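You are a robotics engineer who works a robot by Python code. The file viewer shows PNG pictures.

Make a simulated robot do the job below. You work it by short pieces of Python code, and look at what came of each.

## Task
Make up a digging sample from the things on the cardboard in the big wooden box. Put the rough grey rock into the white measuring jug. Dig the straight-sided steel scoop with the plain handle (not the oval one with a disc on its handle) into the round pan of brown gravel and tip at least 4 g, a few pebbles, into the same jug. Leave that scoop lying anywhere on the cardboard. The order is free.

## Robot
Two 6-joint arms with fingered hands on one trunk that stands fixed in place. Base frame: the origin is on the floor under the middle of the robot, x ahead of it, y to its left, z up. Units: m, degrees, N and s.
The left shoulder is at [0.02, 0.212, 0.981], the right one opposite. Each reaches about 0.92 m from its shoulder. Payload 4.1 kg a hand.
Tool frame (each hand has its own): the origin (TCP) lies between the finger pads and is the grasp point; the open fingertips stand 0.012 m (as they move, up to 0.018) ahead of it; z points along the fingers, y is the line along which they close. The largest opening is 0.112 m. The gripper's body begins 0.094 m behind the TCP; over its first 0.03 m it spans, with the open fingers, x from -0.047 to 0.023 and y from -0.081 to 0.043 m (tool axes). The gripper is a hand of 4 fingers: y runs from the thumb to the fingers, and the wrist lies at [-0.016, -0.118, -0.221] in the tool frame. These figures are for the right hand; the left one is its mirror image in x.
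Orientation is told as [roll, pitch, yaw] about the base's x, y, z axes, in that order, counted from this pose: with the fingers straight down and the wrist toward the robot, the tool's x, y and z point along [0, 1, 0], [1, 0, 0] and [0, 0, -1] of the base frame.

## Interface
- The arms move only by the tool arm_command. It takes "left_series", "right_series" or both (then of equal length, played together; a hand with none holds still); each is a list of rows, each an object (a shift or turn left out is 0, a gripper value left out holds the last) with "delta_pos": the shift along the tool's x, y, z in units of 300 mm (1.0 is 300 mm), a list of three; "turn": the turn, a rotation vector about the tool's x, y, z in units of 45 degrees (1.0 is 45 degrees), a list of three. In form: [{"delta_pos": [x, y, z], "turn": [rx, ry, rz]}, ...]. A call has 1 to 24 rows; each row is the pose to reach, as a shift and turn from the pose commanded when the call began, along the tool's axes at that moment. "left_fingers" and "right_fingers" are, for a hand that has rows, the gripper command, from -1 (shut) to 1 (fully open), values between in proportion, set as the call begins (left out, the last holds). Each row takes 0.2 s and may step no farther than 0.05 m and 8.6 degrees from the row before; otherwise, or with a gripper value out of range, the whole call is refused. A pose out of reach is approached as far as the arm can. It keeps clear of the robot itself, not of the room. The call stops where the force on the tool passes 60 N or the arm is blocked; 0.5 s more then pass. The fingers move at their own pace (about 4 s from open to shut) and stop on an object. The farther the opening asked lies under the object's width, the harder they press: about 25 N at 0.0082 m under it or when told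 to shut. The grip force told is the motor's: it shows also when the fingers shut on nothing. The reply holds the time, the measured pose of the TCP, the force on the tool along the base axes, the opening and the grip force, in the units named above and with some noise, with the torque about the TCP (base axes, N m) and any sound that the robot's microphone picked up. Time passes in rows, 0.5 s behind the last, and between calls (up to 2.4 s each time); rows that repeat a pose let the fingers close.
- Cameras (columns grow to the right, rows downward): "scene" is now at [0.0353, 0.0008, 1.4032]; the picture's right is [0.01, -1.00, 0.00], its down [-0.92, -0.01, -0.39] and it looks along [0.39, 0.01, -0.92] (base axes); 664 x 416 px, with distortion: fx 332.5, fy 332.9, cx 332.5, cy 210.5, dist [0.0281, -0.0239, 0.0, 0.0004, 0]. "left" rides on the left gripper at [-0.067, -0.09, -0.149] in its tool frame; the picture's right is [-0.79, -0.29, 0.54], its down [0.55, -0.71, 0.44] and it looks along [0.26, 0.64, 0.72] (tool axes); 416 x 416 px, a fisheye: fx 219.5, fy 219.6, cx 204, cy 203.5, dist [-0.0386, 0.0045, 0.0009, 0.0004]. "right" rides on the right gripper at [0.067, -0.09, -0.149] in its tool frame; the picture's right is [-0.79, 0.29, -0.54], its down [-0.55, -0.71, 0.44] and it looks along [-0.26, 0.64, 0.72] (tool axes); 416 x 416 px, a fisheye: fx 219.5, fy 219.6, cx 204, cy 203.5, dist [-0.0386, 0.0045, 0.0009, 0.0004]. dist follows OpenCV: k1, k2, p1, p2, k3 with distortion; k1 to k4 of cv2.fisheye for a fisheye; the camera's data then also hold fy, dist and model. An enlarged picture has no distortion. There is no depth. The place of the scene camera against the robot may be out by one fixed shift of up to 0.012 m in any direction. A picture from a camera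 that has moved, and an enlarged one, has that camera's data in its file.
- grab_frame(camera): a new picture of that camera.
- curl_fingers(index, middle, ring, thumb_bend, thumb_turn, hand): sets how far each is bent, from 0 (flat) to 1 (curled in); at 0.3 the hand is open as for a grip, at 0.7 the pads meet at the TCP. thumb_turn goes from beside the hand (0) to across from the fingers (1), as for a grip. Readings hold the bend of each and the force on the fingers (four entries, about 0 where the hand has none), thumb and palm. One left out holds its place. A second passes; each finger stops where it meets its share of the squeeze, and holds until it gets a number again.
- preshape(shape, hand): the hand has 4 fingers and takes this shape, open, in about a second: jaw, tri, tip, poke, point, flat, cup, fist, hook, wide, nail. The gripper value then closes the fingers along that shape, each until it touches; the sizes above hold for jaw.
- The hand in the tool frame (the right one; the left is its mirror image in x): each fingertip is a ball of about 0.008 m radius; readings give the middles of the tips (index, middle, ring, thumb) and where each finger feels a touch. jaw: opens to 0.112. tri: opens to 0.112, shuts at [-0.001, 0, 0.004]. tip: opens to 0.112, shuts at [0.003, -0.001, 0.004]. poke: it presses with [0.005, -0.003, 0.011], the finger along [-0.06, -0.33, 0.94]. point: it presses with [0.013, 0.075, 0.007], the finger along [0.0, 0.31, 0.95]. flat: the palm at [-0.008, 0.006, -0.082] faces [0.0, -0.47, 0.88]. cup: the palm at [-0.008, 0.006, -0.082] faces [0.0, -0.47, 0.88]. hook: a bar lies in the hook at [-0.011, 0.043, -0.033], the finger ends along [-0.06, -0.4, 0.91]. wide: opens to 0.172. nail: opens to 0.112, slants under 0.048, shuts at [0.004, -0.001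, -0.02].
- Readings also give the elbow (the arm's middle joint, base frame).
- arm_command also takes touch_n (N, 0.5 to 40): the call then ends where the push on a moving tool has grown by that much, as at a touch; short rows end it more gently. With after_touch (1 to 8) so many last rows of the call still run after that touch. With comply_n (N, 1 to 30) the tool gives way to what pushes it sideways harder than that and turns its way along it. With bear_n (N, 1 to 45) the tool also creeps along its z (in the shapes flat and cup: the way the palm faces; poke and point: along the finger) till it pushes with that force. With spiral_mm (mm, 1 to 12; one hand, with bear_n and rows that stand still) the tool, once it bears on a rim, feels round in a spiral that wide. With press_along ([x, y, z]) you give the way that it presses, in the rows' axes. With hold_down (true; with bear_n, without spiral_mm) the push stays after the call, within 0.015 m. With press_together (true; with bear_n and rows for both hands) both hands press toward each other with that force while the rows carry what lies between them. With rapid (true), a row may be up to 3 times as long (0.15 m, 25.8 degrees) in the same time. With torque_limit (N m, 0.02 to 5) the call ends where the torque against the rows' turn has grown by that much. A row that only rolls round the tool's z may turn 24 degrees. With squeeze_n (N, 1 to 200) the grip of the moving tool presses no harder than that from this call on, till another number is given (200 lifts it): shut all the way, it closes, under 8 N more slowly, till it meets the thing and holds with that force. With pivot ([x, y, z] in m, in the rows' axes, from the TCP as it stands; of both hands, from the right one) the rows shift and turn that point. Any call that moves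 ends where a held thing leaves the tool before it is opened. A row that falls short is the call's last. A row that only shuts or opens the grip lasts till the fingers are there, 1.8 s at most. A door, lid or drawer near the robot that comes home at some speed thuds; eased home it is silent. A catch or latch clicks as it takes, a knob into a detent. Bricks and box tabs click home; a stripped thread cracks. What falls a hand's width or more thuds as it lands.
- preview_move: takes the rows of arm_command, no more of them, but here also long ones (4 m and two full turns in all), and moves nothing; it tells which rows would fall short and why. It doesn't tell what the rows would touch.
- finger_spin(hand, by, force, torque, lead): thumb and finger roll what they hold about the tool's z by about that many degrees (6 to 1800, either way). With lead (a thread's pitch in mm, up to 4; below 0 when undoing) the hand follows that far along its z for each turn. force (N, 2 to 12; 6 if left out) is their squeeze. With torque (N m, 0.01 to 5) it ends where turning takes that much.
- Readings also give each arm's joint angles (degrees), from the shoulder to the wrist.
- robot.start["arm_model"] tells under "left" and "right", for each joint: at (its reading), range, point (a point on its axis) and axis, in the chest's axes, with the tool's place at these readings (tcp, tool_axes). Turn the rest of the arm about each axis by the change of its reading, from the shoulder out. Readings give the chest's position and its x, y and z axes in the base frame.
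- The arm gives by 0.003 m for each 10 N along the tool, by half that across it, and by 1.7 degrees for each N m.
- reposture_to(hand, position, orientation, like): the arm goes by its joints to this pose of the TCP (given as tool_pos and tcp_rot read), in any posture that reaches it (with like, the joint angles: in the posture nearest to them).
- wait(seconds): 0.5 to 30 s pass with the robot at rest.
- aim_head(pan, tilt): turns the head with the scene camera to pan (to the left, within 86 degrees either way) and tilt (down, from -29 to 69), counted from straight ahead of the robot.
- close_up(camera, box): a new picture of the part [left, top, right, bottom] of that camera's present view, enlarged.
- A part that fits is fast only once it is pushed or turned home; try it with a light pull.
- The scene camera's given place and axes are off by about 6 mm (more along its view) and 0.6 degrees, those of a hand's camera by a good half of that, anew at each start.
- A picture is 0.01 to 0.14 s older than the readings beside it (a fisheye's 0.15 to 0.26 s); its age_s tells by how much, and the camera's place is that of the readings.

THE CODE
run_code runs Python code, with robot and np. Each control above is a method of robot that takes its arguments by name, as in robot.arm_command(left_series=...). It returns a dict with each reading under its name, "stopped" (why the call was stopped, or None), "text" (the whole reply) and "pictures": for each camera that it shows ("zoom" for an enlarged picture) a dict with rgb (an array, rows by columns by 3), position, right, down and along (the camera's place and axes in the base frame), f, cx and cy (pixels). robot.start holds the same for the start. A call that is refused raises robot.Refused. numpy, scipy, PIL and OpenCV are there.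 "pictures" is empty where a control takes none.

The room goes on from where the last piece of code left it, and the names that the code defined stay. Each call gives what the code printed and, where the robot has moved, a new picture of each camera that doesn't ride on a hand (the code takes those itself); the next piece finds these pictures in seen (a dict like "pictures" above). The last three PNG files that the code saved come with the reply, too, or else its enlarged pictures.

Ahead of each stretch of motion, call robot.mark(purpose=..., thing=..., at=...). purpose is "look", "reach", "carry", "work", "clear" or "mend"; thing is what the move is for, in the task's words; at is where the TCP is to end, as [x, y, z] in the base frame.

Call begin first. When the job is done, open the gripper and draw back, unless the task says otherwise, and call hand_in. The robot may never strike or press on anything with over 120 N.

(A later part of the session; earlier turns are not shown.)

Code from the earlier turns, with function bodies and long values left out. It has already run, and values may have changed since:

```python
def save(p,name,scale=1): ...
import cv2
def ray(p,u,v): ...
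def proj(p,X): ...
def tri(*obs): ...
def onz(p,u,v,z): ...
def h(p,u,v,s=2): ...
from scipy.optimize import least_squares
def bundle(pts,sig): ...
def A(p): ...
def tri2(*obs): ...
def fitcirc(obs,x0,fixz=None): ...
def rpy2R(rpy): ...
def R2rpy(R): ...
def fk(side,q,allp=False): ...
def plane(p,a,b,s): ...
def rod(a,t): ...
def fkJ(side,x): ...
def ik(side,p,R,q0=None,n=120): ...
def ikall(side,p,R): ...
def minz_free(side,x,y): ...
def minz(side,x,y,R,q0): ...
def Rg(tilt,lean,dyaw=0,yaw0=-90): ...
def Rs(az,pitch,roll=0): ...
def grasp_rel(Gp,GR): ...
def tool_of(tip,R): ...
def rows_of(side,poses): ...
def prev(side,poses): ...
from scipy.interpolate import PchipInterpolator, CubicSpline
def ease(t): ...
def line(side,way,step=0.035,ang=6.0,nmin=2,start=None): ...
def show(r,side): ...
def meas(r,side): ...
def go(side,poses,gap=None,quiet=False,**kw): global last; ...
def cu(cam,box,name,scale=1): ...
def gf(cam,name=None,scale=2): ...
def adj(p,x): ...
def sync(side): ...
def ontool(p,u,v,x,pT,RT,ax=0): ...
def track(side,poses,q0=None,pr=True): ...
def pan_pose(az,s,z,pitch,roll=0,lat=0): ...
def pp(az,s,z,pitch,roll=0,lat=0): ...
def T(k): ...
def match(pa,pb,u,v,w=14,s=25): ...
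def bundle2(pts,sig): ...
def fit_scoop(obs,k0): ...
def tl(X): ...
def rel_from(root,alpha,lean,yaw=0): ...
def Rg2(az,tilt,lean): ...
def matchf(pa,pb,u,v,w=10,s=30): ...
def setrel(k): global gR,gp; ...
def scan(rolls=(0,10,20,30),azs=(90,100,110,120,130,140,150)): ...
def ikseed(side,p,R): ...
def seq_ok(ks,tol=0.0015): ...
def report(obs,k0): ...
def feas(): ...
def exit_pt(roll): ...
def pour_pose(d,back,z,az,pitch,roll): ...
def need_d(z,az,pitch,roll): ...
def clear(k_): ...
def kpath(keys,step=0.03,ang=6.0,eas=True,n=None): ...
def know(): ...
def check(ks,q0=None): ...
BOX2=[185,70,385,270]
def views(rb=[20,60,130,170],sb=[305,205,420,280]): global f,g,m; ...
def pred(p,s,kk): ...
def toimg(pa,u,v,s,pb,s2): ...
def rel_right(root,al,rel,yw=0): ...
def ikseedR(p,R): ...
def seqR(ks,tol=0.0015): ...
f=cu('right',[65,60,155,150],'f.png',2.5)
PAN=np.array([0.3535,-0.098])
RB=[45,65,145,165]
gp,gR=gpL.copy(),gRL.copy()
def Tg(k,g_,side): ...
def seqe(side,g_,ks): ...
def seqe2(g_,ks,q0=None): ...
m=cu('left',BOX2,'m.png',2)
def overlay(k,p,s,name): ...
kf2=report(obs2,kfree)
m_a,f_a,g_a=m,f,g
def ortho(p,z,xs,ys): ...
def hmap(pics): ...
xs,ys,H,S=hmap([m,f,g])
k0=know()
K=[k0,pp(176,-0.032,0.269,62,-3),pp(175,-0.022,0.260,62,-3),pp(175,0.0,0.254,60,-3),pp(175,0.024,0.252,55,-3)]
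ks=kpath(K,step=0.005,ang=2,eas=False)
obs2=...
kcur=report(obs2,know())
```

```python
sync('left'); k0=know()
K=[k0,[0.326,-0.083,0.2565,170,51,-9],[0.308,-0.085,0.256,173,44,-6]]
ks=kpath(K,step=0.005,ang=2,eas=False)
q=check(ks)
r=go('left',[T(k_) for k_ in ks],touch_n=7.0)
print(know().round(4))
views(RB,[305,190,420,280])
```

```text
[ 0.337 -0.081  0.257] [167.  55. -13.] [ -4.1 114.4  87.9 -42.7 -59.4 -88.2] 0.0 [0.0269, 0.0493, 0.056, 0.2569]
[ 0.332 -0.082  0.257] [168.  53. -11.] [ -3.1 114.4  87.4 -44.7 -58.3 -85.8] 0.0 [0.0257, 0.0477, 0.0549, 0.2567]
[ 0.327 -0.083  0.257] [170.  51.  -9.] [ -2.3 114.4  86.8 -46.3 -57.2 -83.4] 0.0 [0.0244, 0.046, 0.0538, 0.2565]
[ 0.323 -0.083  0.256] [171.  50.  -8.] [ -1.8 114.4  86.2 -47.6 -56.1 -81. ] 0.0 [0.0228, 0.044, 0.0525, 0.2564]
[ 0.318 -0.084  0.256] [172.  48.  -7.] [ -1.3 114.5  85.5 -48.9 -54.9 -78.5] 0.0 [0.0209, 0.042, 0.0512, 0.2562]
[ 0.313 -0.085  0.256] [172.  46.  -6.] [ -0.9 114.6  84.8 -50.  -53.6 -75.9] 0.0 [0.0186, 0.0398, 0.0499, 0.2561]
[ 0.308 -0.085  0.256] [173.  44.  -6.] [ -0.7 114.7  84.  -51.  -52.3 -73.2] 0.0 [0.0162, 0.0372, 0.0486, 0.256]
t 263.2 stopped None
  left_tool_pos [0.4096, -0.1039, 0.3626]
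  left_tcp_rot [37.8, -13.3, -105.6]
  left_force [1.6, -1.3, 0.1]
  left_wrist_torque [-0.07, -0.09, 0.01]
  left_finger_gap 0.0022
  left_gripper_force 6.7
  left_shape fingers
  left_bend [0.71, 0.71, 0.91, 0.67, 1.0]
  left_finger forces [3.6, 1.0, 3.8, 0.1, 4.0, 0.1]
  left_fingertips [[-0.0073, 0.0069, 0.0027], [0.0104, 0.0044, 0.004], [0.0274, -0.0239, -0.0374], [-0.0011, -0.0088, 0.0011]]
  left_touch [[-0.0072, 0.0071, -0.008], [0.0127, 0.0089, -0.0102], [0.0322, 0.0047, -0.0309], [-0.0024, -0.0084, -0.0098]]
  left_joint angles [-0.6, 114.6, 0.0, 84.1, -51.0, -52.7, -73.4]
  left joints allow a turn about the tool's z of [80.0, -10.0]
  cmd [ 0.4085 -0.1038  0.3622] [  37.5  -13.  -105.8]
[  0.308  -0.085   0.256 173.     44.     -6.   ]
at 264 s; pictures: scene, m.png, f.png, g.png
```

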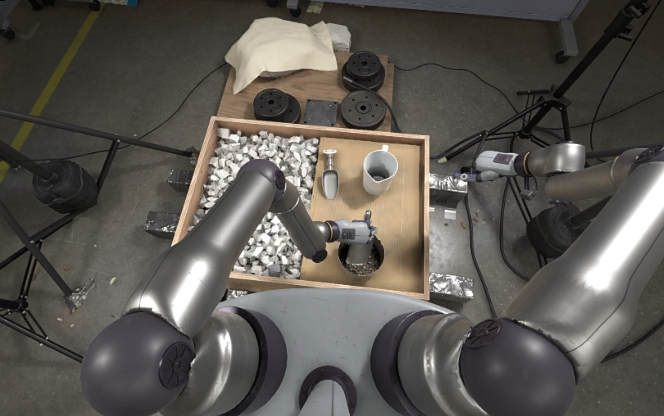

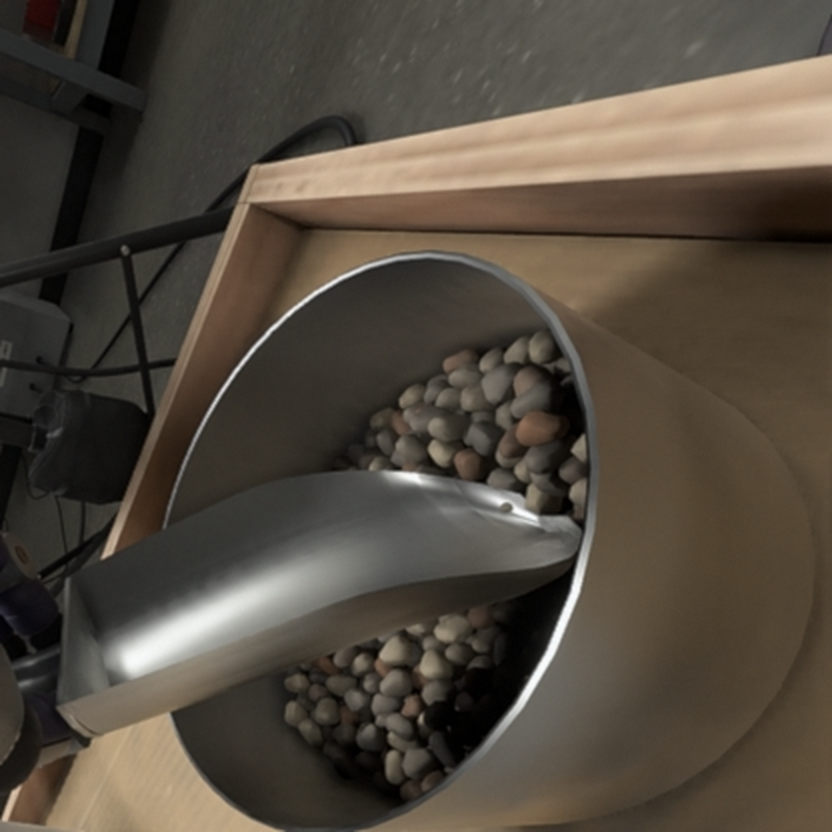

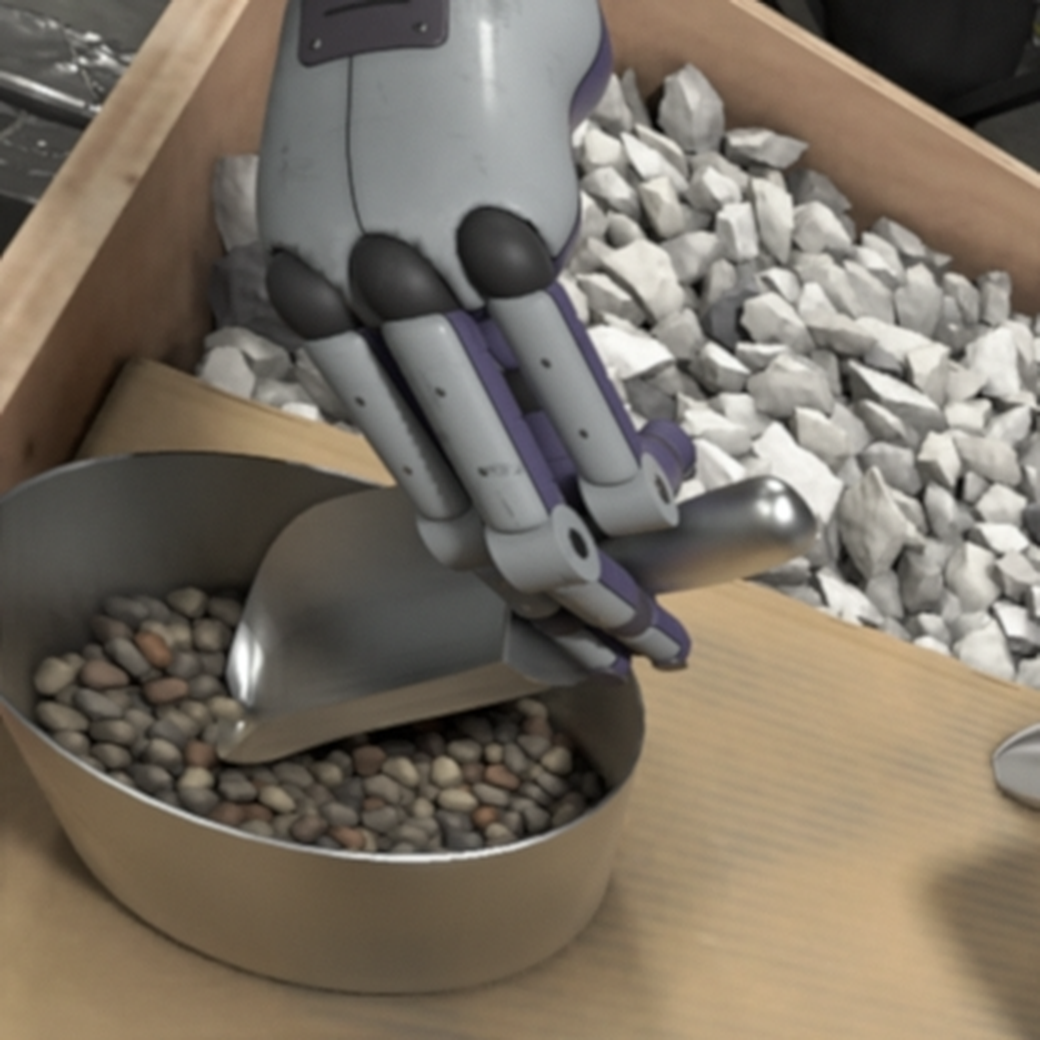

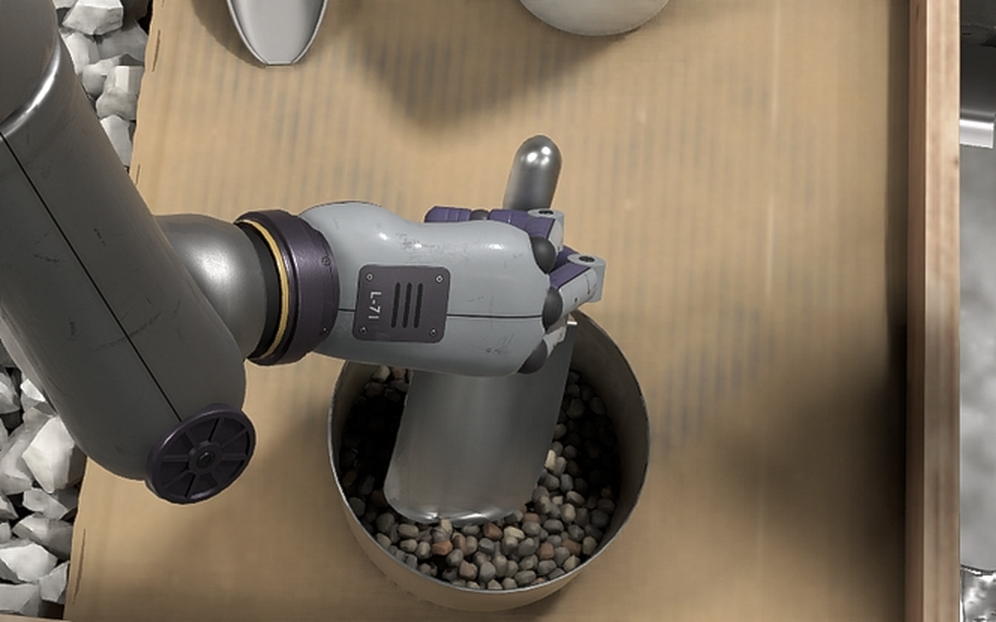

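```python
obs2=[('L',h(m,56,708)),('R',h(m,66,577)),('tip',h(m,537,515)),('tip',h(g,437,522,1.5)),('end',h(g,538,158,1.5)),('end',h(f,776,517,2.5)),('R',h(f,502,661,2.5)),('R',h(g,576,322,1.5))]
kcur=report(obs2,know())
P=[onz(A(g),*h(g,u,v,1.5)[1:],0.3185)[:2] for u,v in [(328,432),(345,497),(400,564),(490,591),(575,569),(630,510),(650,432),(636,368),(600,322)]]
P2=[onz(A(f),*h(f,u,v,2.5)[1:],0.3185)[:2] for u,v in [(170,451),(60,465),(350,476),(644,720),(600,805),(400,861),(200,820),(50,748)]]
def cfit(P):
    P=np.array(P); s=least_squares(lambda c:np.hypot(*(P-c[:2]).T)-c[2],[0.34,-0.09,0.076]); return s.x.round(4),np.abs(s.fun).max().round(4)
print(cfit(P),cfit(P2))
# box wall top inner edge
print([onz(A(m),*h(m,u,v)[1:],0.275) for u,v in [(246,204),(500,192),(800,165)]],[onz(A(m),*h(m,u,v)[1:],0.2405) for u,v in [(305,229),(560,235),(820,241)]])
g2=cu('scene',[325,235,400,305],'z2.png',1.8)
z1=cu('left',[310,130,385,205],'z1.png',2)
z3=cu('right',[42,105,87,150],'z3.png',2)
```

```text
scoop [  0.3159  -0.0718   0.2597 166.1646  44.6999 -15.3975] err 1.4 root [-0.0126 -0.0034 -0.0119] alpha 11.5 yaw 10.8 rel -26.9 wrist [-0.166 -0.199  0.148]
(array([ 0.3429, -0.0919,  0.078 ]), np.float64(0.0012)) (array([ 0.3404, -0.0934,  0.0777]), np.float64(0.0009))
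[array([ 0.2177, -0.3078,  0.275 ]), array([ 0.2357, -0.1305,  0.275 ]), array([ 0.2405, -0.0632,  0.275 ])] [array([ 0.2208, -0.2975,  0.2405]), array([ 0.2361, -0.1379,  0.2405]), array([ 0.2422, -0.0744,  0.2405])]
at 268 s; pictures: z2.png, z1.png, z3.png
```

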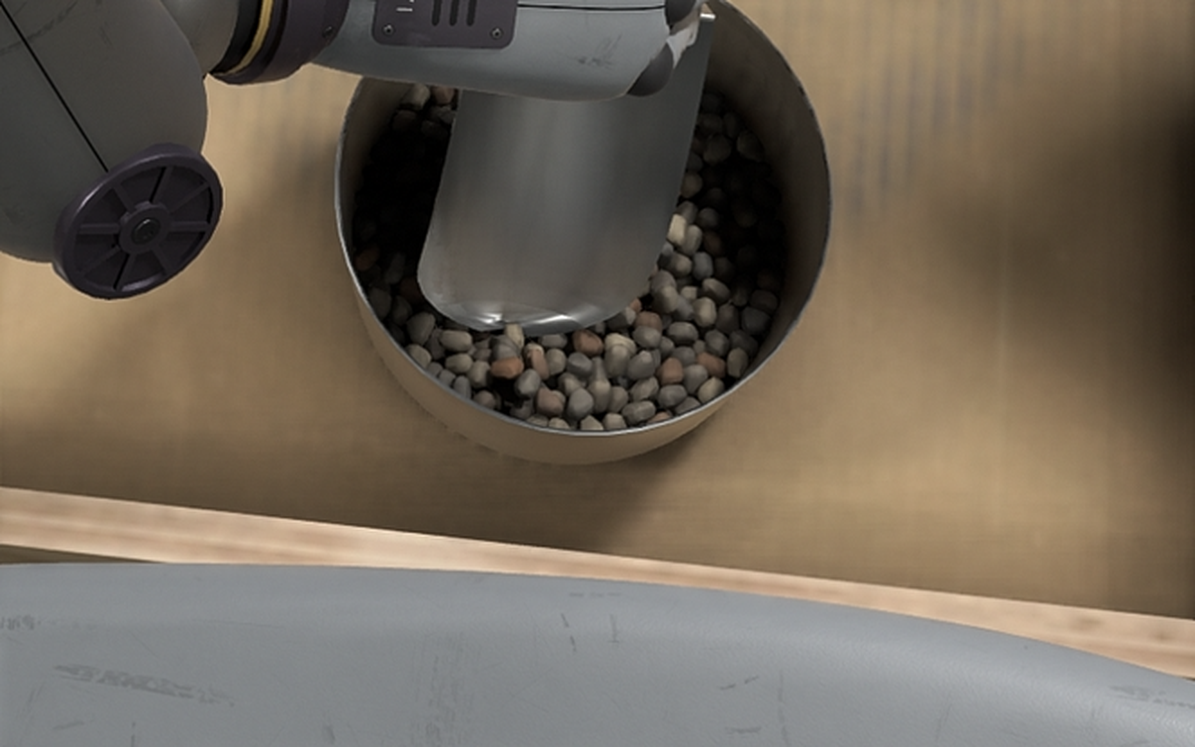

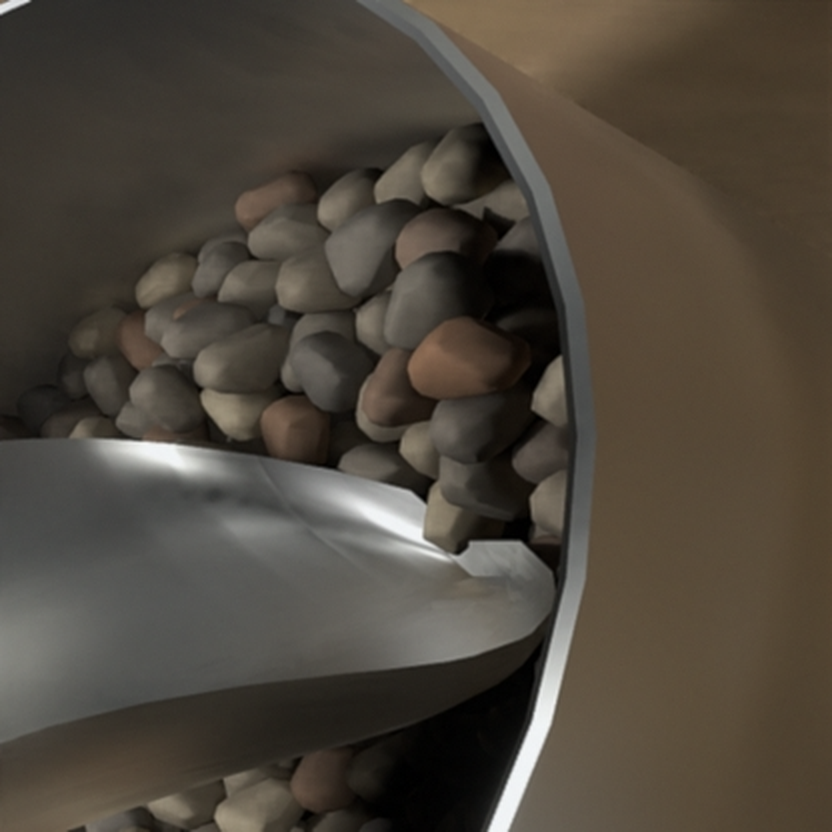

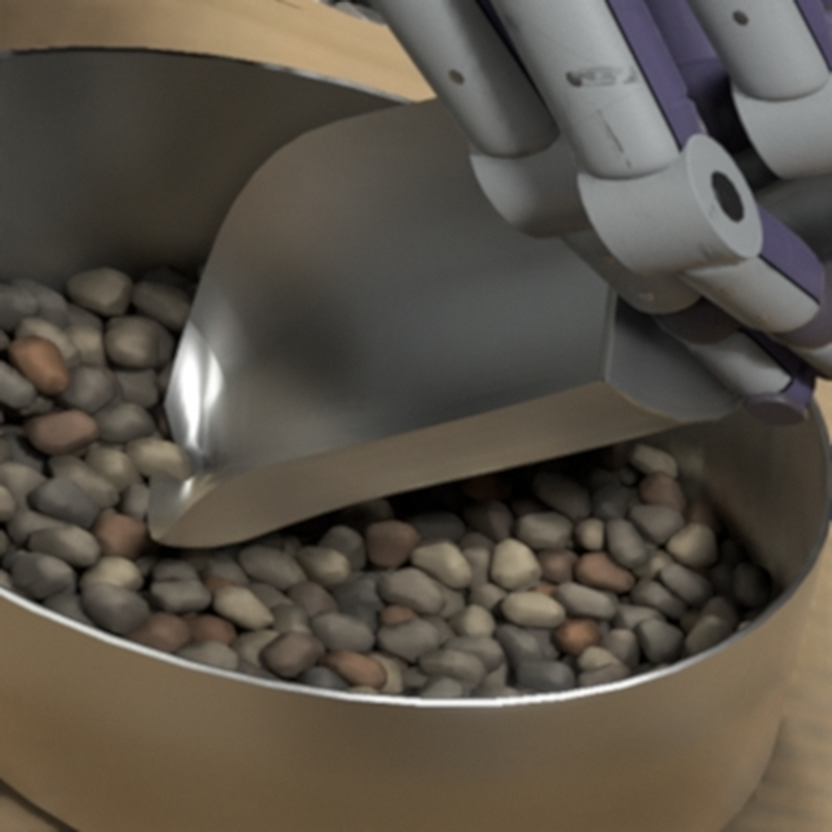

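```python
PAN_OLD=PAN.copy(); PAN=np.array([0.3415,-0.0925])
sync('left'); k0=know()
K=[k0,[0.303,-0.075,0.263,172,42,-11],[0.290,-0.079,0.269,177,36,-8],[0.280,-0.083,0.278,181,28,-6]]
ks=kpath(K,step=0.005,ang=2,eas=False)
q=check(ks)
G=(gp.copy(),gR.copy())
for roll in (-40,-30,-20,-10,0):
    print(roll,[(pi,[az for az in range(180,301,10) if ikseed('left',*T(pour_pose(0.015,0.01,0.40,az,pi,roll)))[1]<5e-4]) for pi in (0,20,40,60)])
```

```text
[ 0.311 -0.073  0.261] [168.  44. -14.] [  0.5 114.9  84.1 -51.7 -53.5 -72.2] 0.0 [0.0225, 0.0331, 0.0438, 0.2607]
[ 0.306 -0.074  0.262] [171.  43. -12.] [  1.3 115.   84.4 -52.3 -54.1 -70.9] 0.0 [0.0207, 0.0331, 0.0447, 0.2619]
[ 0.302 -0.075  0.263] [172.  42. -11.] [  1.8 115.1  84.5 -52.6 -54.4 -69.5] 0.0 [0.0189, 0.0328, 0.0453, 0.2632]
[ 0.298 -0.076  0.265] [174.  40. -10.] [  2.2 115.1  84.4 -52.9 -54.3 -67.8] 0.0 [0.0171, 0.0321, 0.0453, 0.2647]
[ 0.295 -0.077  0.266] [175.  39.  -9.] [  2.5 115.1  84.1 -53.3 -53.9 -65.6] 0.0 [0.0153, 0.0309, 0.0447, 0.2664]
[ 0.291 -0.078  0.268] [176.  37.  -8.] [  2.9 115.1  83.8 -53.8 -53.4 -63.3] 0.0 [0.0138, 0.0295, 0.0439, 0.2681]
[ 0.289 -0.079  0.27 ] [178.  35.  -8.] [  3.2 115.2  83.3 -54.3 -52.8 -61. ] 0.0 [0.0125, 0.0281, 0.0429, 0.2699]
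[ 0.286 -0.08   0.272] [179.  33.  -7.] [  3.5 115.2  82.9 -54.9 -52.2 -58.7] 0.0 [0.0112, 0.0266, 0.0418, 0.2718]
[ 0.284 -0.081  0.274] [179.  32.  -7.] [  3.8 115.2  82.3 -55.7 -51.5 -56.2] 0.0 [0.0101, 0.025, 0.0407, 0.2738]
[ 0.282 -0.082  0.276] [180.  30.  -6.] [  4.2 115.2  81.6 -56.6 -50.7 -53.6] 0.0 [0.0092, 0.0233, 0.0393, 0.2758]
[ 0.28  -0.083  0.278] [181.  28.  -6.] [  4.5 115.3  80.9 -57.6 -49.8 -50.8] 0.0 [0.0086, 0.0214, 0.0377, 0.278]
-40 [(0, [270, 280, 290, 300]), (20, []), (40, []), (60, [180, 190])]
-30 [(0, [260, 270, 280, 290, 300]), (20, [260, 270, 280]), (40, []), (60, [180, 190, 200, 210])]
-20 [(0, [260, 270, 280, 290, 300]), (20, [250, 260, 270, 280, 290]), (40, [230, 240, 250]), (60, [180, 190, 200, 210, 220])]
-10 [(0, [260, 270, 280, 290]), (20, [240, 250, 260, 270, 280, 290]), (40, [220, 230, 240, 250, 260]), (60, [190, 200, 210, 220, 230, 240])]
0 [(0, []), (20, [240, 250, 260, 270, 280]), (40, [220, 230, 240, 250, 260, 270]), (60, [200, 210, 220, 230, 240])]
at 268 s; pictures: none, as the robot has not moved
```

```python
robot.mark(purpose='work',thing='straight-sided steel scoop, dig into the brown gravel',at=[float(v) for v in T(K[-1])[0]])
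r=go('left',[T(k_) for k_ in ks[:6]],touch_n=7.0)
print(know().round(4))
RB=[35,70,135,170]
views(RB,[305,205,420,295])
```

```text
t 269.4 stopped None
  left_tool_pos [0.4016, -0.0938, 0.3587]
  left_tcp_rot [30.1, -18.5, -98.1]
  left_force [2.2, -0.4, -0.4]
  left_wrist_torque [-0.02, -0.07, 0.03]
  left_finger_gap 0.0011
  left_gripper_force 7.0
  left_shape fingers
  left_bend [0.71, 0.71, 0.92, 0.71, 1.0]
  left_finger forces [5.9, 0.5, 2.0, 0.0, 6.4, 0.1]
  left_fingertips [[-0.0066, 0.007, 0.0043], [0.0108, 0.007, 0.0028], [0.0279, -0.0262, -0.0393], [0.0012, -0.0069, 0.0024]]
  left_touch [[-0.0069, 0.0097, -0.0131], None, [0.0322, 0.0067, -0.0307], [-0.0018, -0.0066, -0.0104]]
  left_joint angles [2.4, 114.8, 0.0, 84.2, -53.3, -53.1, -63.7]
  left joints allow a turn about the tool's z of [180.0, -10.0]
  cmd [ 0.4019 -0.0936  0.3575] [ 30.  -19.1 -97.8]
[  0.2915  -0.0785   0.2681 176.4241  36.8923  -8.3138]
at 270 s; pictures: scene, m.png, f.png, g.png
```

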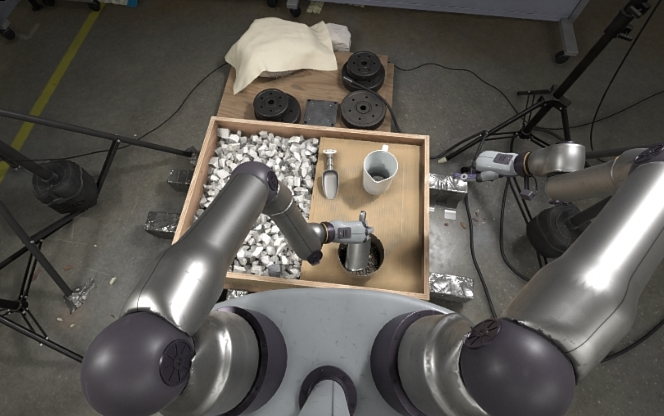

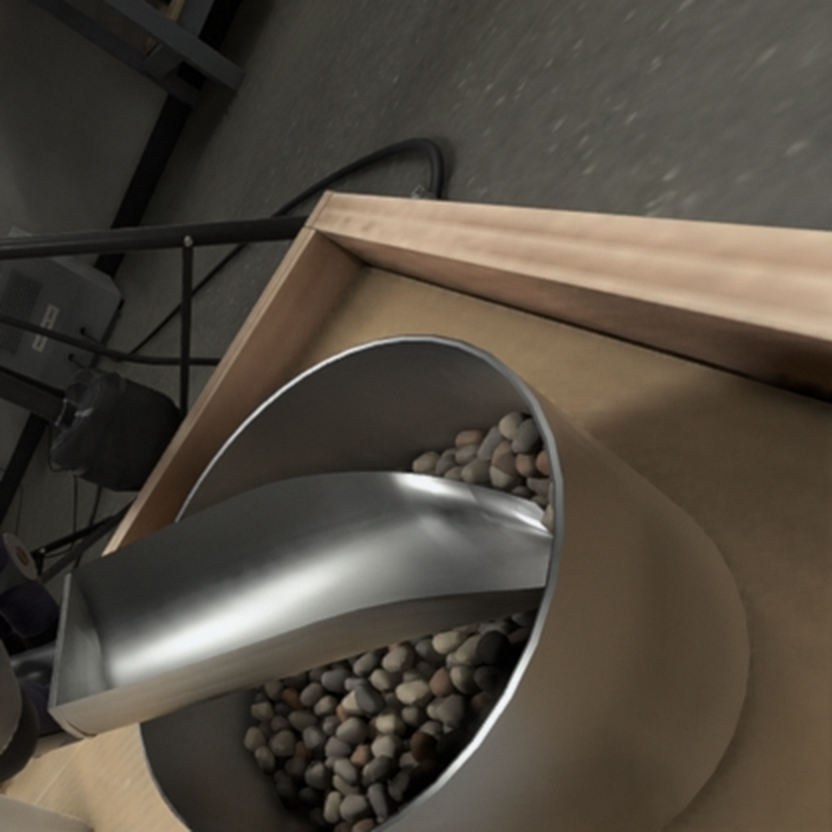

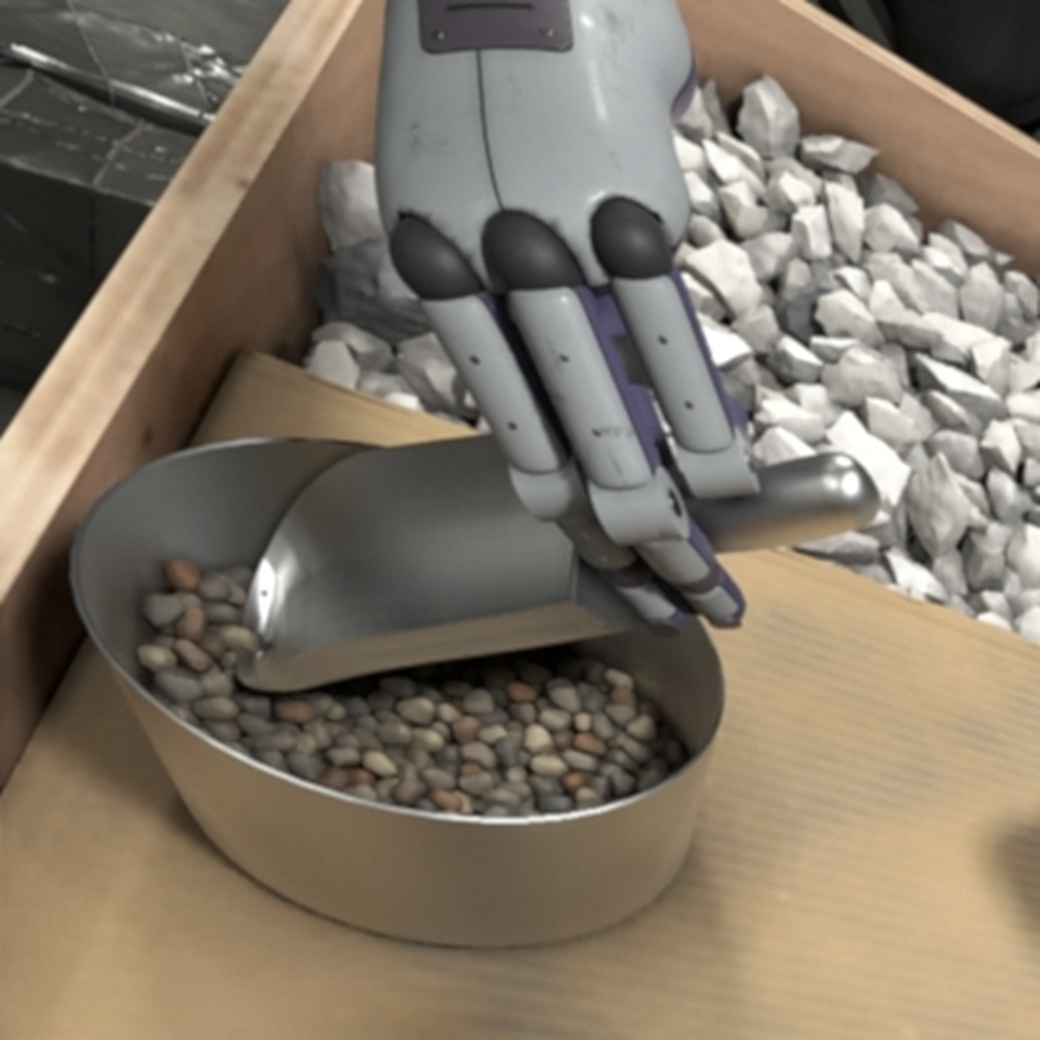

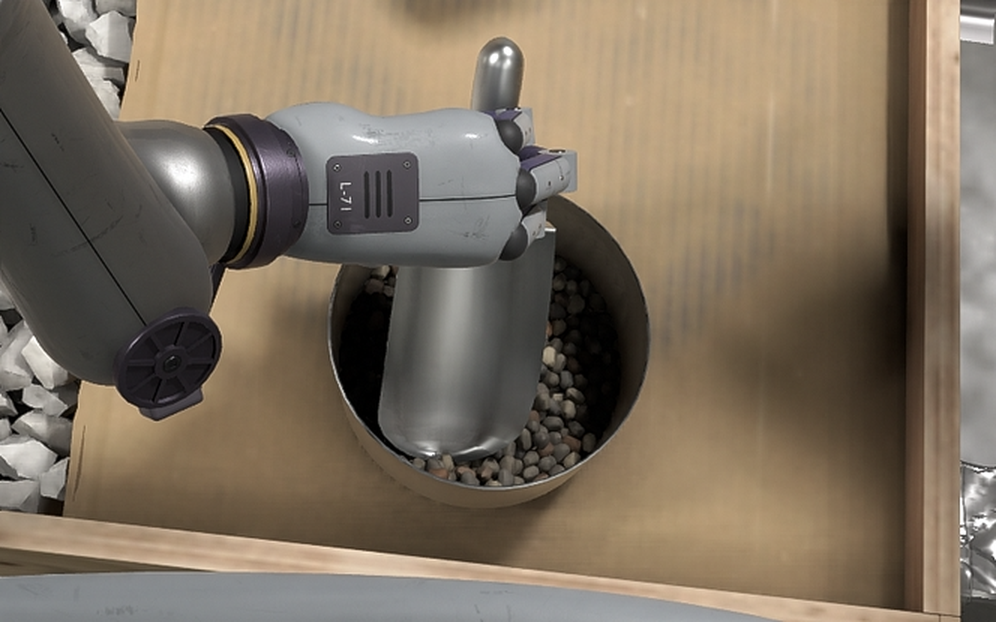

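```python
obs2=[('L',h(m,49,709)),('R',h(m,66,576)),('tip',h(m,546,532)),('tip',h(g,441,456,1.5)),('end',h(g,499,60,1.5)),('end',h(f,840,491,2.5)),('R',h(f,572,600,2.5)),('R',h(g,556,229,1.5))]
kcur=report(obs2,know())
P=[onz(A(g),*h(g,u,v,1.5)[1:],0.3185)[:2] for u,v in [(328,332),(345,396),(400,462),(490,489),(575,467),(630,408),(650,330),(636,266),(600,220)]]
print(cfit(P))
z1=cu('left',[320,140,380,200],'z1.png',2)
z2=cu('scene',[340,255,372,280],'z2.png',1.8)
z3=cu('right',[40,100,80,140],'z3.png',2)
```

```text
scoop [  0.2941  -0.073    0.2695 173.6312  38.167  -10.462 ] err 1.9 root [-0.0112 -0.0033 -0.0138] alpha 12.0 yaw 12.8 rel -27.2 wrist [-0.162 -0.199  0.145]
(array([ 0.3422, -0.0918,  0.0779]), np.float64(0.0011))
at 274 s; pictures: z1.png, z2.png, z3.png
```

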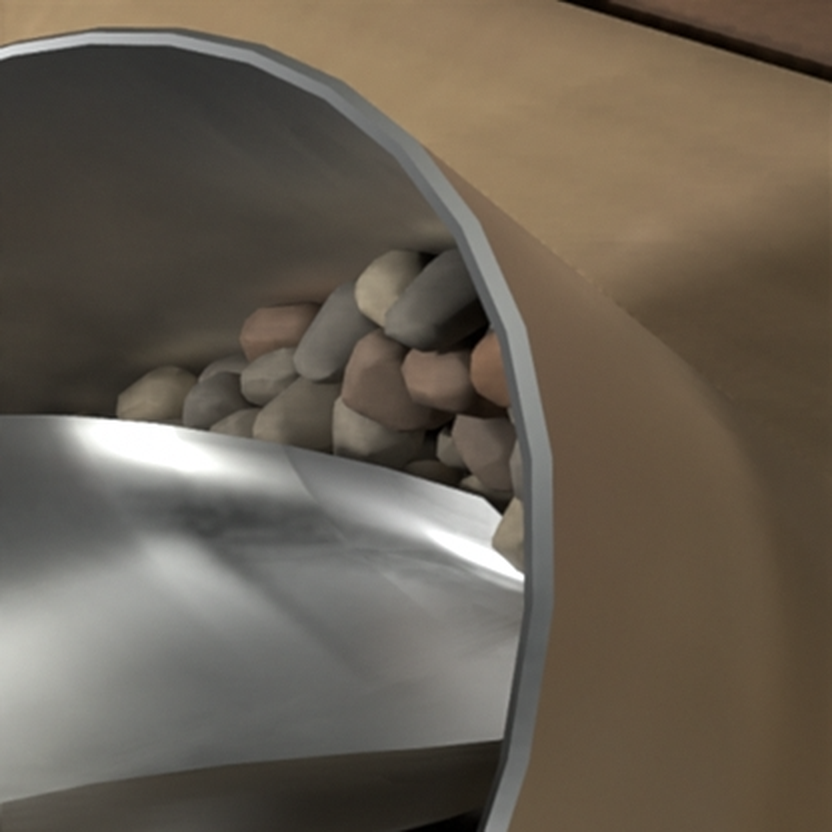

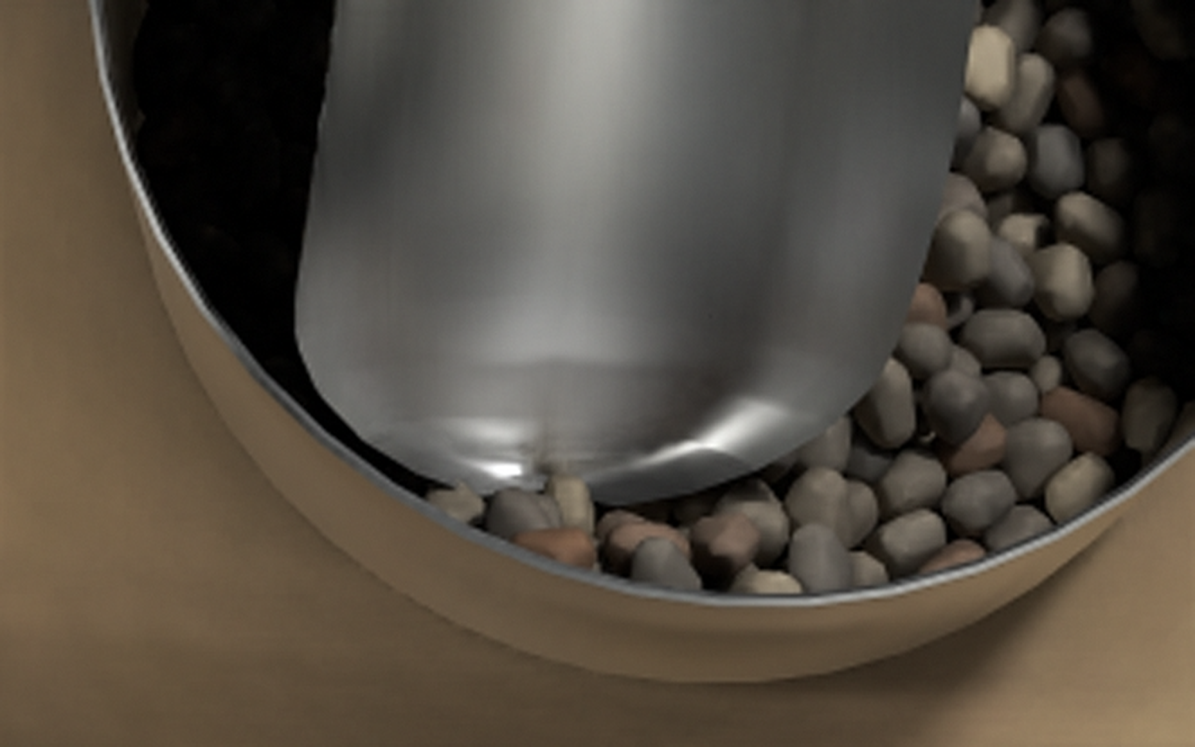

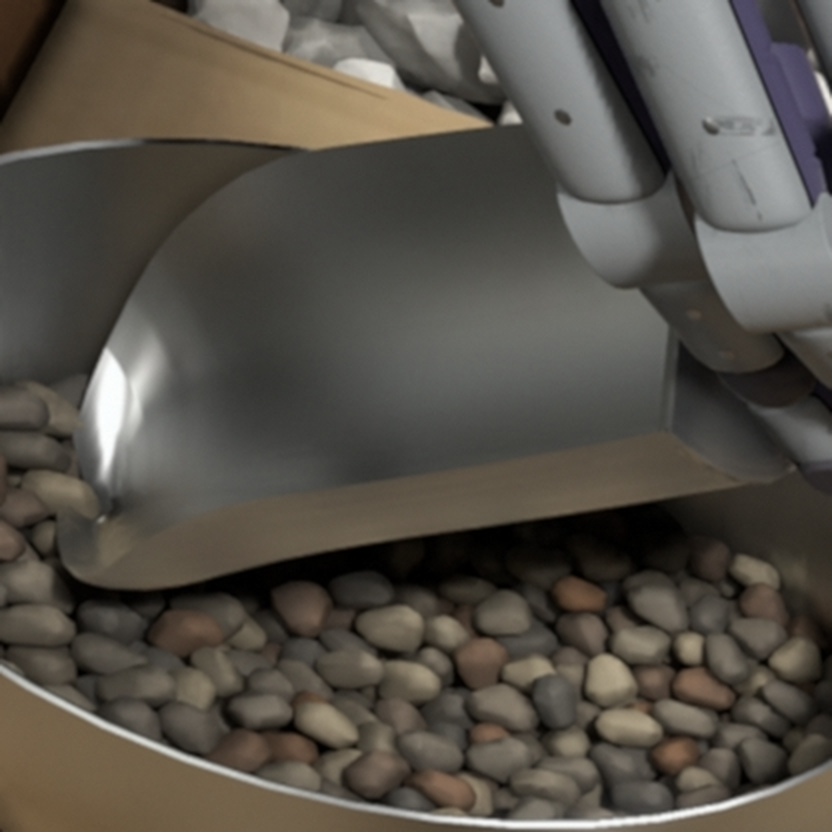

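```python
def edge3(pa,sa,pts,pb,sb,poly,k):
    poly=np.array(poly,float); tt=np.r_[0,np.cumsum(np.hypot(*np.diff(poly,axis=0).T))]; PL=PchipInterpolator(tt,poly)(np.linspace(0,tt[-1],600))
    Rk=Rs(*k[3:])
    for u,v in pts:
        o,d=ray(A(pa),*h(pa,u,v,sa)[1:]); zs=np.arange(0.25,0.38,0.0003); X=o+np.outer((zs-o[2])/d[2],d)
        uv=(proj(A(pb),X)+.5)*sb-.5; D=np.linalg.norm(uv[:,None]-PL[None],axis=2).min(1); i=D.argmin()
        print((u,v),(Rk.T@(X[i]-k[:3])).round(4),D[i].round(1))
print('left edge'); edge3(f_a,2.5,[(605,627),(520,620),(440,611),(390,614),(340,632),(295,668),(262,705),(251,730),(250,755)],g_a,1.5,[(503,286),(480,370),(460,440),(443,500),(437,535),(441,562),(452,580),(470,595),(494,601)],kf2)
print('right edge'); edge3(m_a,2,[(74,558),(180,497),(250,460),(300,445),(350,441),(400,448),(440,460),(465,470),(487,488)],g_a,1.5,[(673,324),(662,390),(645,460),(630,510),(612,560),(595,585),(570,599),(535,607),(505,604),(494,601)],kf2)
Rk=Rs(*kcur[3:])
for a_,b_ in [((183,574),(555,548)),((237,637),(570,503)),((163,608),(665,567)),((192,655),(724,545)),((157,657),(768,585)),((180,685),(820,558))]:
    X,e=tri2(h(f,*a_,2.5),h(z2,*b_,1.8)); print(X,e,(Rk.T@(X-kcur[:3])).round(4),np.hypot(*(X[:2]-PAN)).round(4))
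print(tri2(h(z3,103,518),h(z2,548,480,1.8)))
```

```text
left edge
(605, 627) [-0.1065 -0.0368  0.0317] 0.4
(520, 620) [-0.0809 -0.0376  0.031 ] 0.3
(440, 611) [-0.0573 -0.0386  0.0309] 0.4
(390, 614) [-0.0412 -0.0384  0.0282] 0.4
(340, 632) [-0.023  -0.0361  0.0215] 0.3
(295, 668) [-0.0071 -0.0276  0.0138] 0.3
(262, 705) [ 0.0006 -0.0147  0.0109] 0.3
(251, 730) [ 0.0008 -0.0048  0.0108] 0.3
(250, 755) [ 0.005  -0.001   0.0038] 8.5
right edge
(74, 558) [-0.1306  0.0338  0.0319] 2.8
(180, 497) [-0.0873  0.0367  0.032 ] 0.3
(250, 460) [-0.0604  0.036   0.033 ] 0.3
(300, 445) [-0.0418  0.036   0.0285] 0.3
(350, 441) [-0.0235  0.0353  0.0199] 0.2
(400, 448) [-0.0093  0.0284  0.0122] 0.2
(440, 460) [-0.002   0.0185  0.0079] 0.3
(465, 470) [0.001  0.0111 0.006 ] 0.2
(487, 488) [0.0027 0.0035 0.0017] 0.0
[ 0.2759 -0.0702  0.2915] [0.0002, 0.0002] [ 0.0009 -0.006   0.028 ] 0.0693
[ 0.2853 -0.0733  0.273 ] [0.0, 0.0] [ 0.0047 -0.0002  0.0082] 0.0594
[ 0.2736 -0.0836  0.2893] [0.0005, 0.0005] [0.0029 0.0076 0.0293] 0.0685
[ 0.2788 -0.0913  0.2797] [0.0001, 0.0001] [0.0041 0.0166 0.0195] 0.0627
[ 0.273  -0.0966  0.2817] [0.0008, 0.0008] [0.0069 0.0215 0.0253] 0.0686
[ 0.2776 -0.1029  0.2781] [0.0003, 0.0003] [0.005  0.0283 0.0203] 0.0647
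(array([ 0.289 , -0.0712,  0.2672]), [0.0004, 0.0004])
at 274 s; pictures: none, as the robot has not moved
```

```python
EDGE=np.array([[0.002,0,0.0],[0.001,0.011,0.0015],[-0.002,0.0185,0.004],[-0.008,0.028,0.011],[-0.023,0.035,0.02],[-0.042,0.037,0.028],[-0.058,0.037,0.031]])
SURF=np.array([[x,sg*y,z] for x0,y,z in EDGE for sg in (-1,1) for x in np.linspace(x0,-0.131,45)])
sync('left'); k0=know(); print(clear(k0))
K=[k0,[0.287,-0.080,0.270,175,34,-8],[0.281,-0.086,0.273,176,28,-6]]
ks=kpath(K,step=0.004,ang=2,eas=False)
q=check(ks)
r=go('left',[T(k_) for k_ in ks],touch_n=7.0)
print(know().round(4))
views(RB,[305,205,420,295])
```

```text
[0.0079, 0.0306, 0.0466, 0.2683]
[ 0.291 -0.076  0.27 ] [174.  37.  -9.] [  2.7 115.2  83.1 -54.8 -52.3 -61.1] 0.0 [0.0079, 0.0282, 0.045, 0.2684]
[ 0.289 -0.078  0.27 ] [175.  35.  -9.] [  3.2 115.6  81.7 -56.7 -51.3 -58.1] 0.0 [0.0077, 0.0256, 0.0432, 0.2687]
[ 0.286 -0.081  0.27 ] [175.  33.  -8.] [  3.6 116.1  80.2 -58.7 -50.2 -54.9] 0.0 [0.0075, 0.0228, 0.0411, 0.269]
[ 0.284 -0.083  0.271] [175.  32.  -7.] [  3.9 116.5  78.7 -60.8 -49.1 -51.5] 0.0 [0.0074, 0.0201, 0.0388, 0.2697]
[ 0.282 -0.084  0.272] [176.  30.  -6.] [  4.3 116.9  77.  -63.1 -48.  -47.8] 0.0 [0.0073, 0.0173, 0.0364, 0.2708]
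[ 0.281 -0.086  0.273] [176.  28.  -6.] [  4.7 117.4  75.3 -65.5 -46.8 -43.8] 0.0 [0.0072, 0.0145, 0.0337, 0.2721]
t 278.0 stopped None
  left_tool_pos [0.4044, -0.1011, 0.3409]
  left_tcp_rot [19.2, -22.7, -94.6]
  left_force [1.0, -0.5, -0.9]
  left_wrist_torque [0.04, -0.03, -0.03]
  left_finger_gap 0.0001
  left_gripper_force 10.8
  left_shape fingers
  left_bend [0.71, 0.71, 0.93, 0.69, 1.0]
  left_finger forces [7.2, 1.6, 1.8, 0.1, 10.6, 0.1]
  left_fingertips [[-0.0063, 0.0048, 0.0042], [0.0111, 0.0047, 0.004], [0.0279, -0.0262, -0.0393], [0.0008, -0.0087, 0.0031]]
  left_touch [[-0.0063, 0.0073, -0.0119], [0.0131, 0.0122, -0.0137], [0.0324, 0.0093, -0.0314], [-0.0018, -0.0091, -0.0106]]
  left_joint angles [5.1, 117.5, 0.0, 74.9, -66.6, -46.7, -43.1]
  left joints allow a turn about the tool's z of [70.0, 0.0]
  cmd [ 0.4029 -0.103   0.3421] [ 19.3 -22.4 -94.4]
[  0.281  -0.086   0.273 176.     28.     -6.   ]
at 279 s; pictures: scene, m.png, f.png, g.png
```

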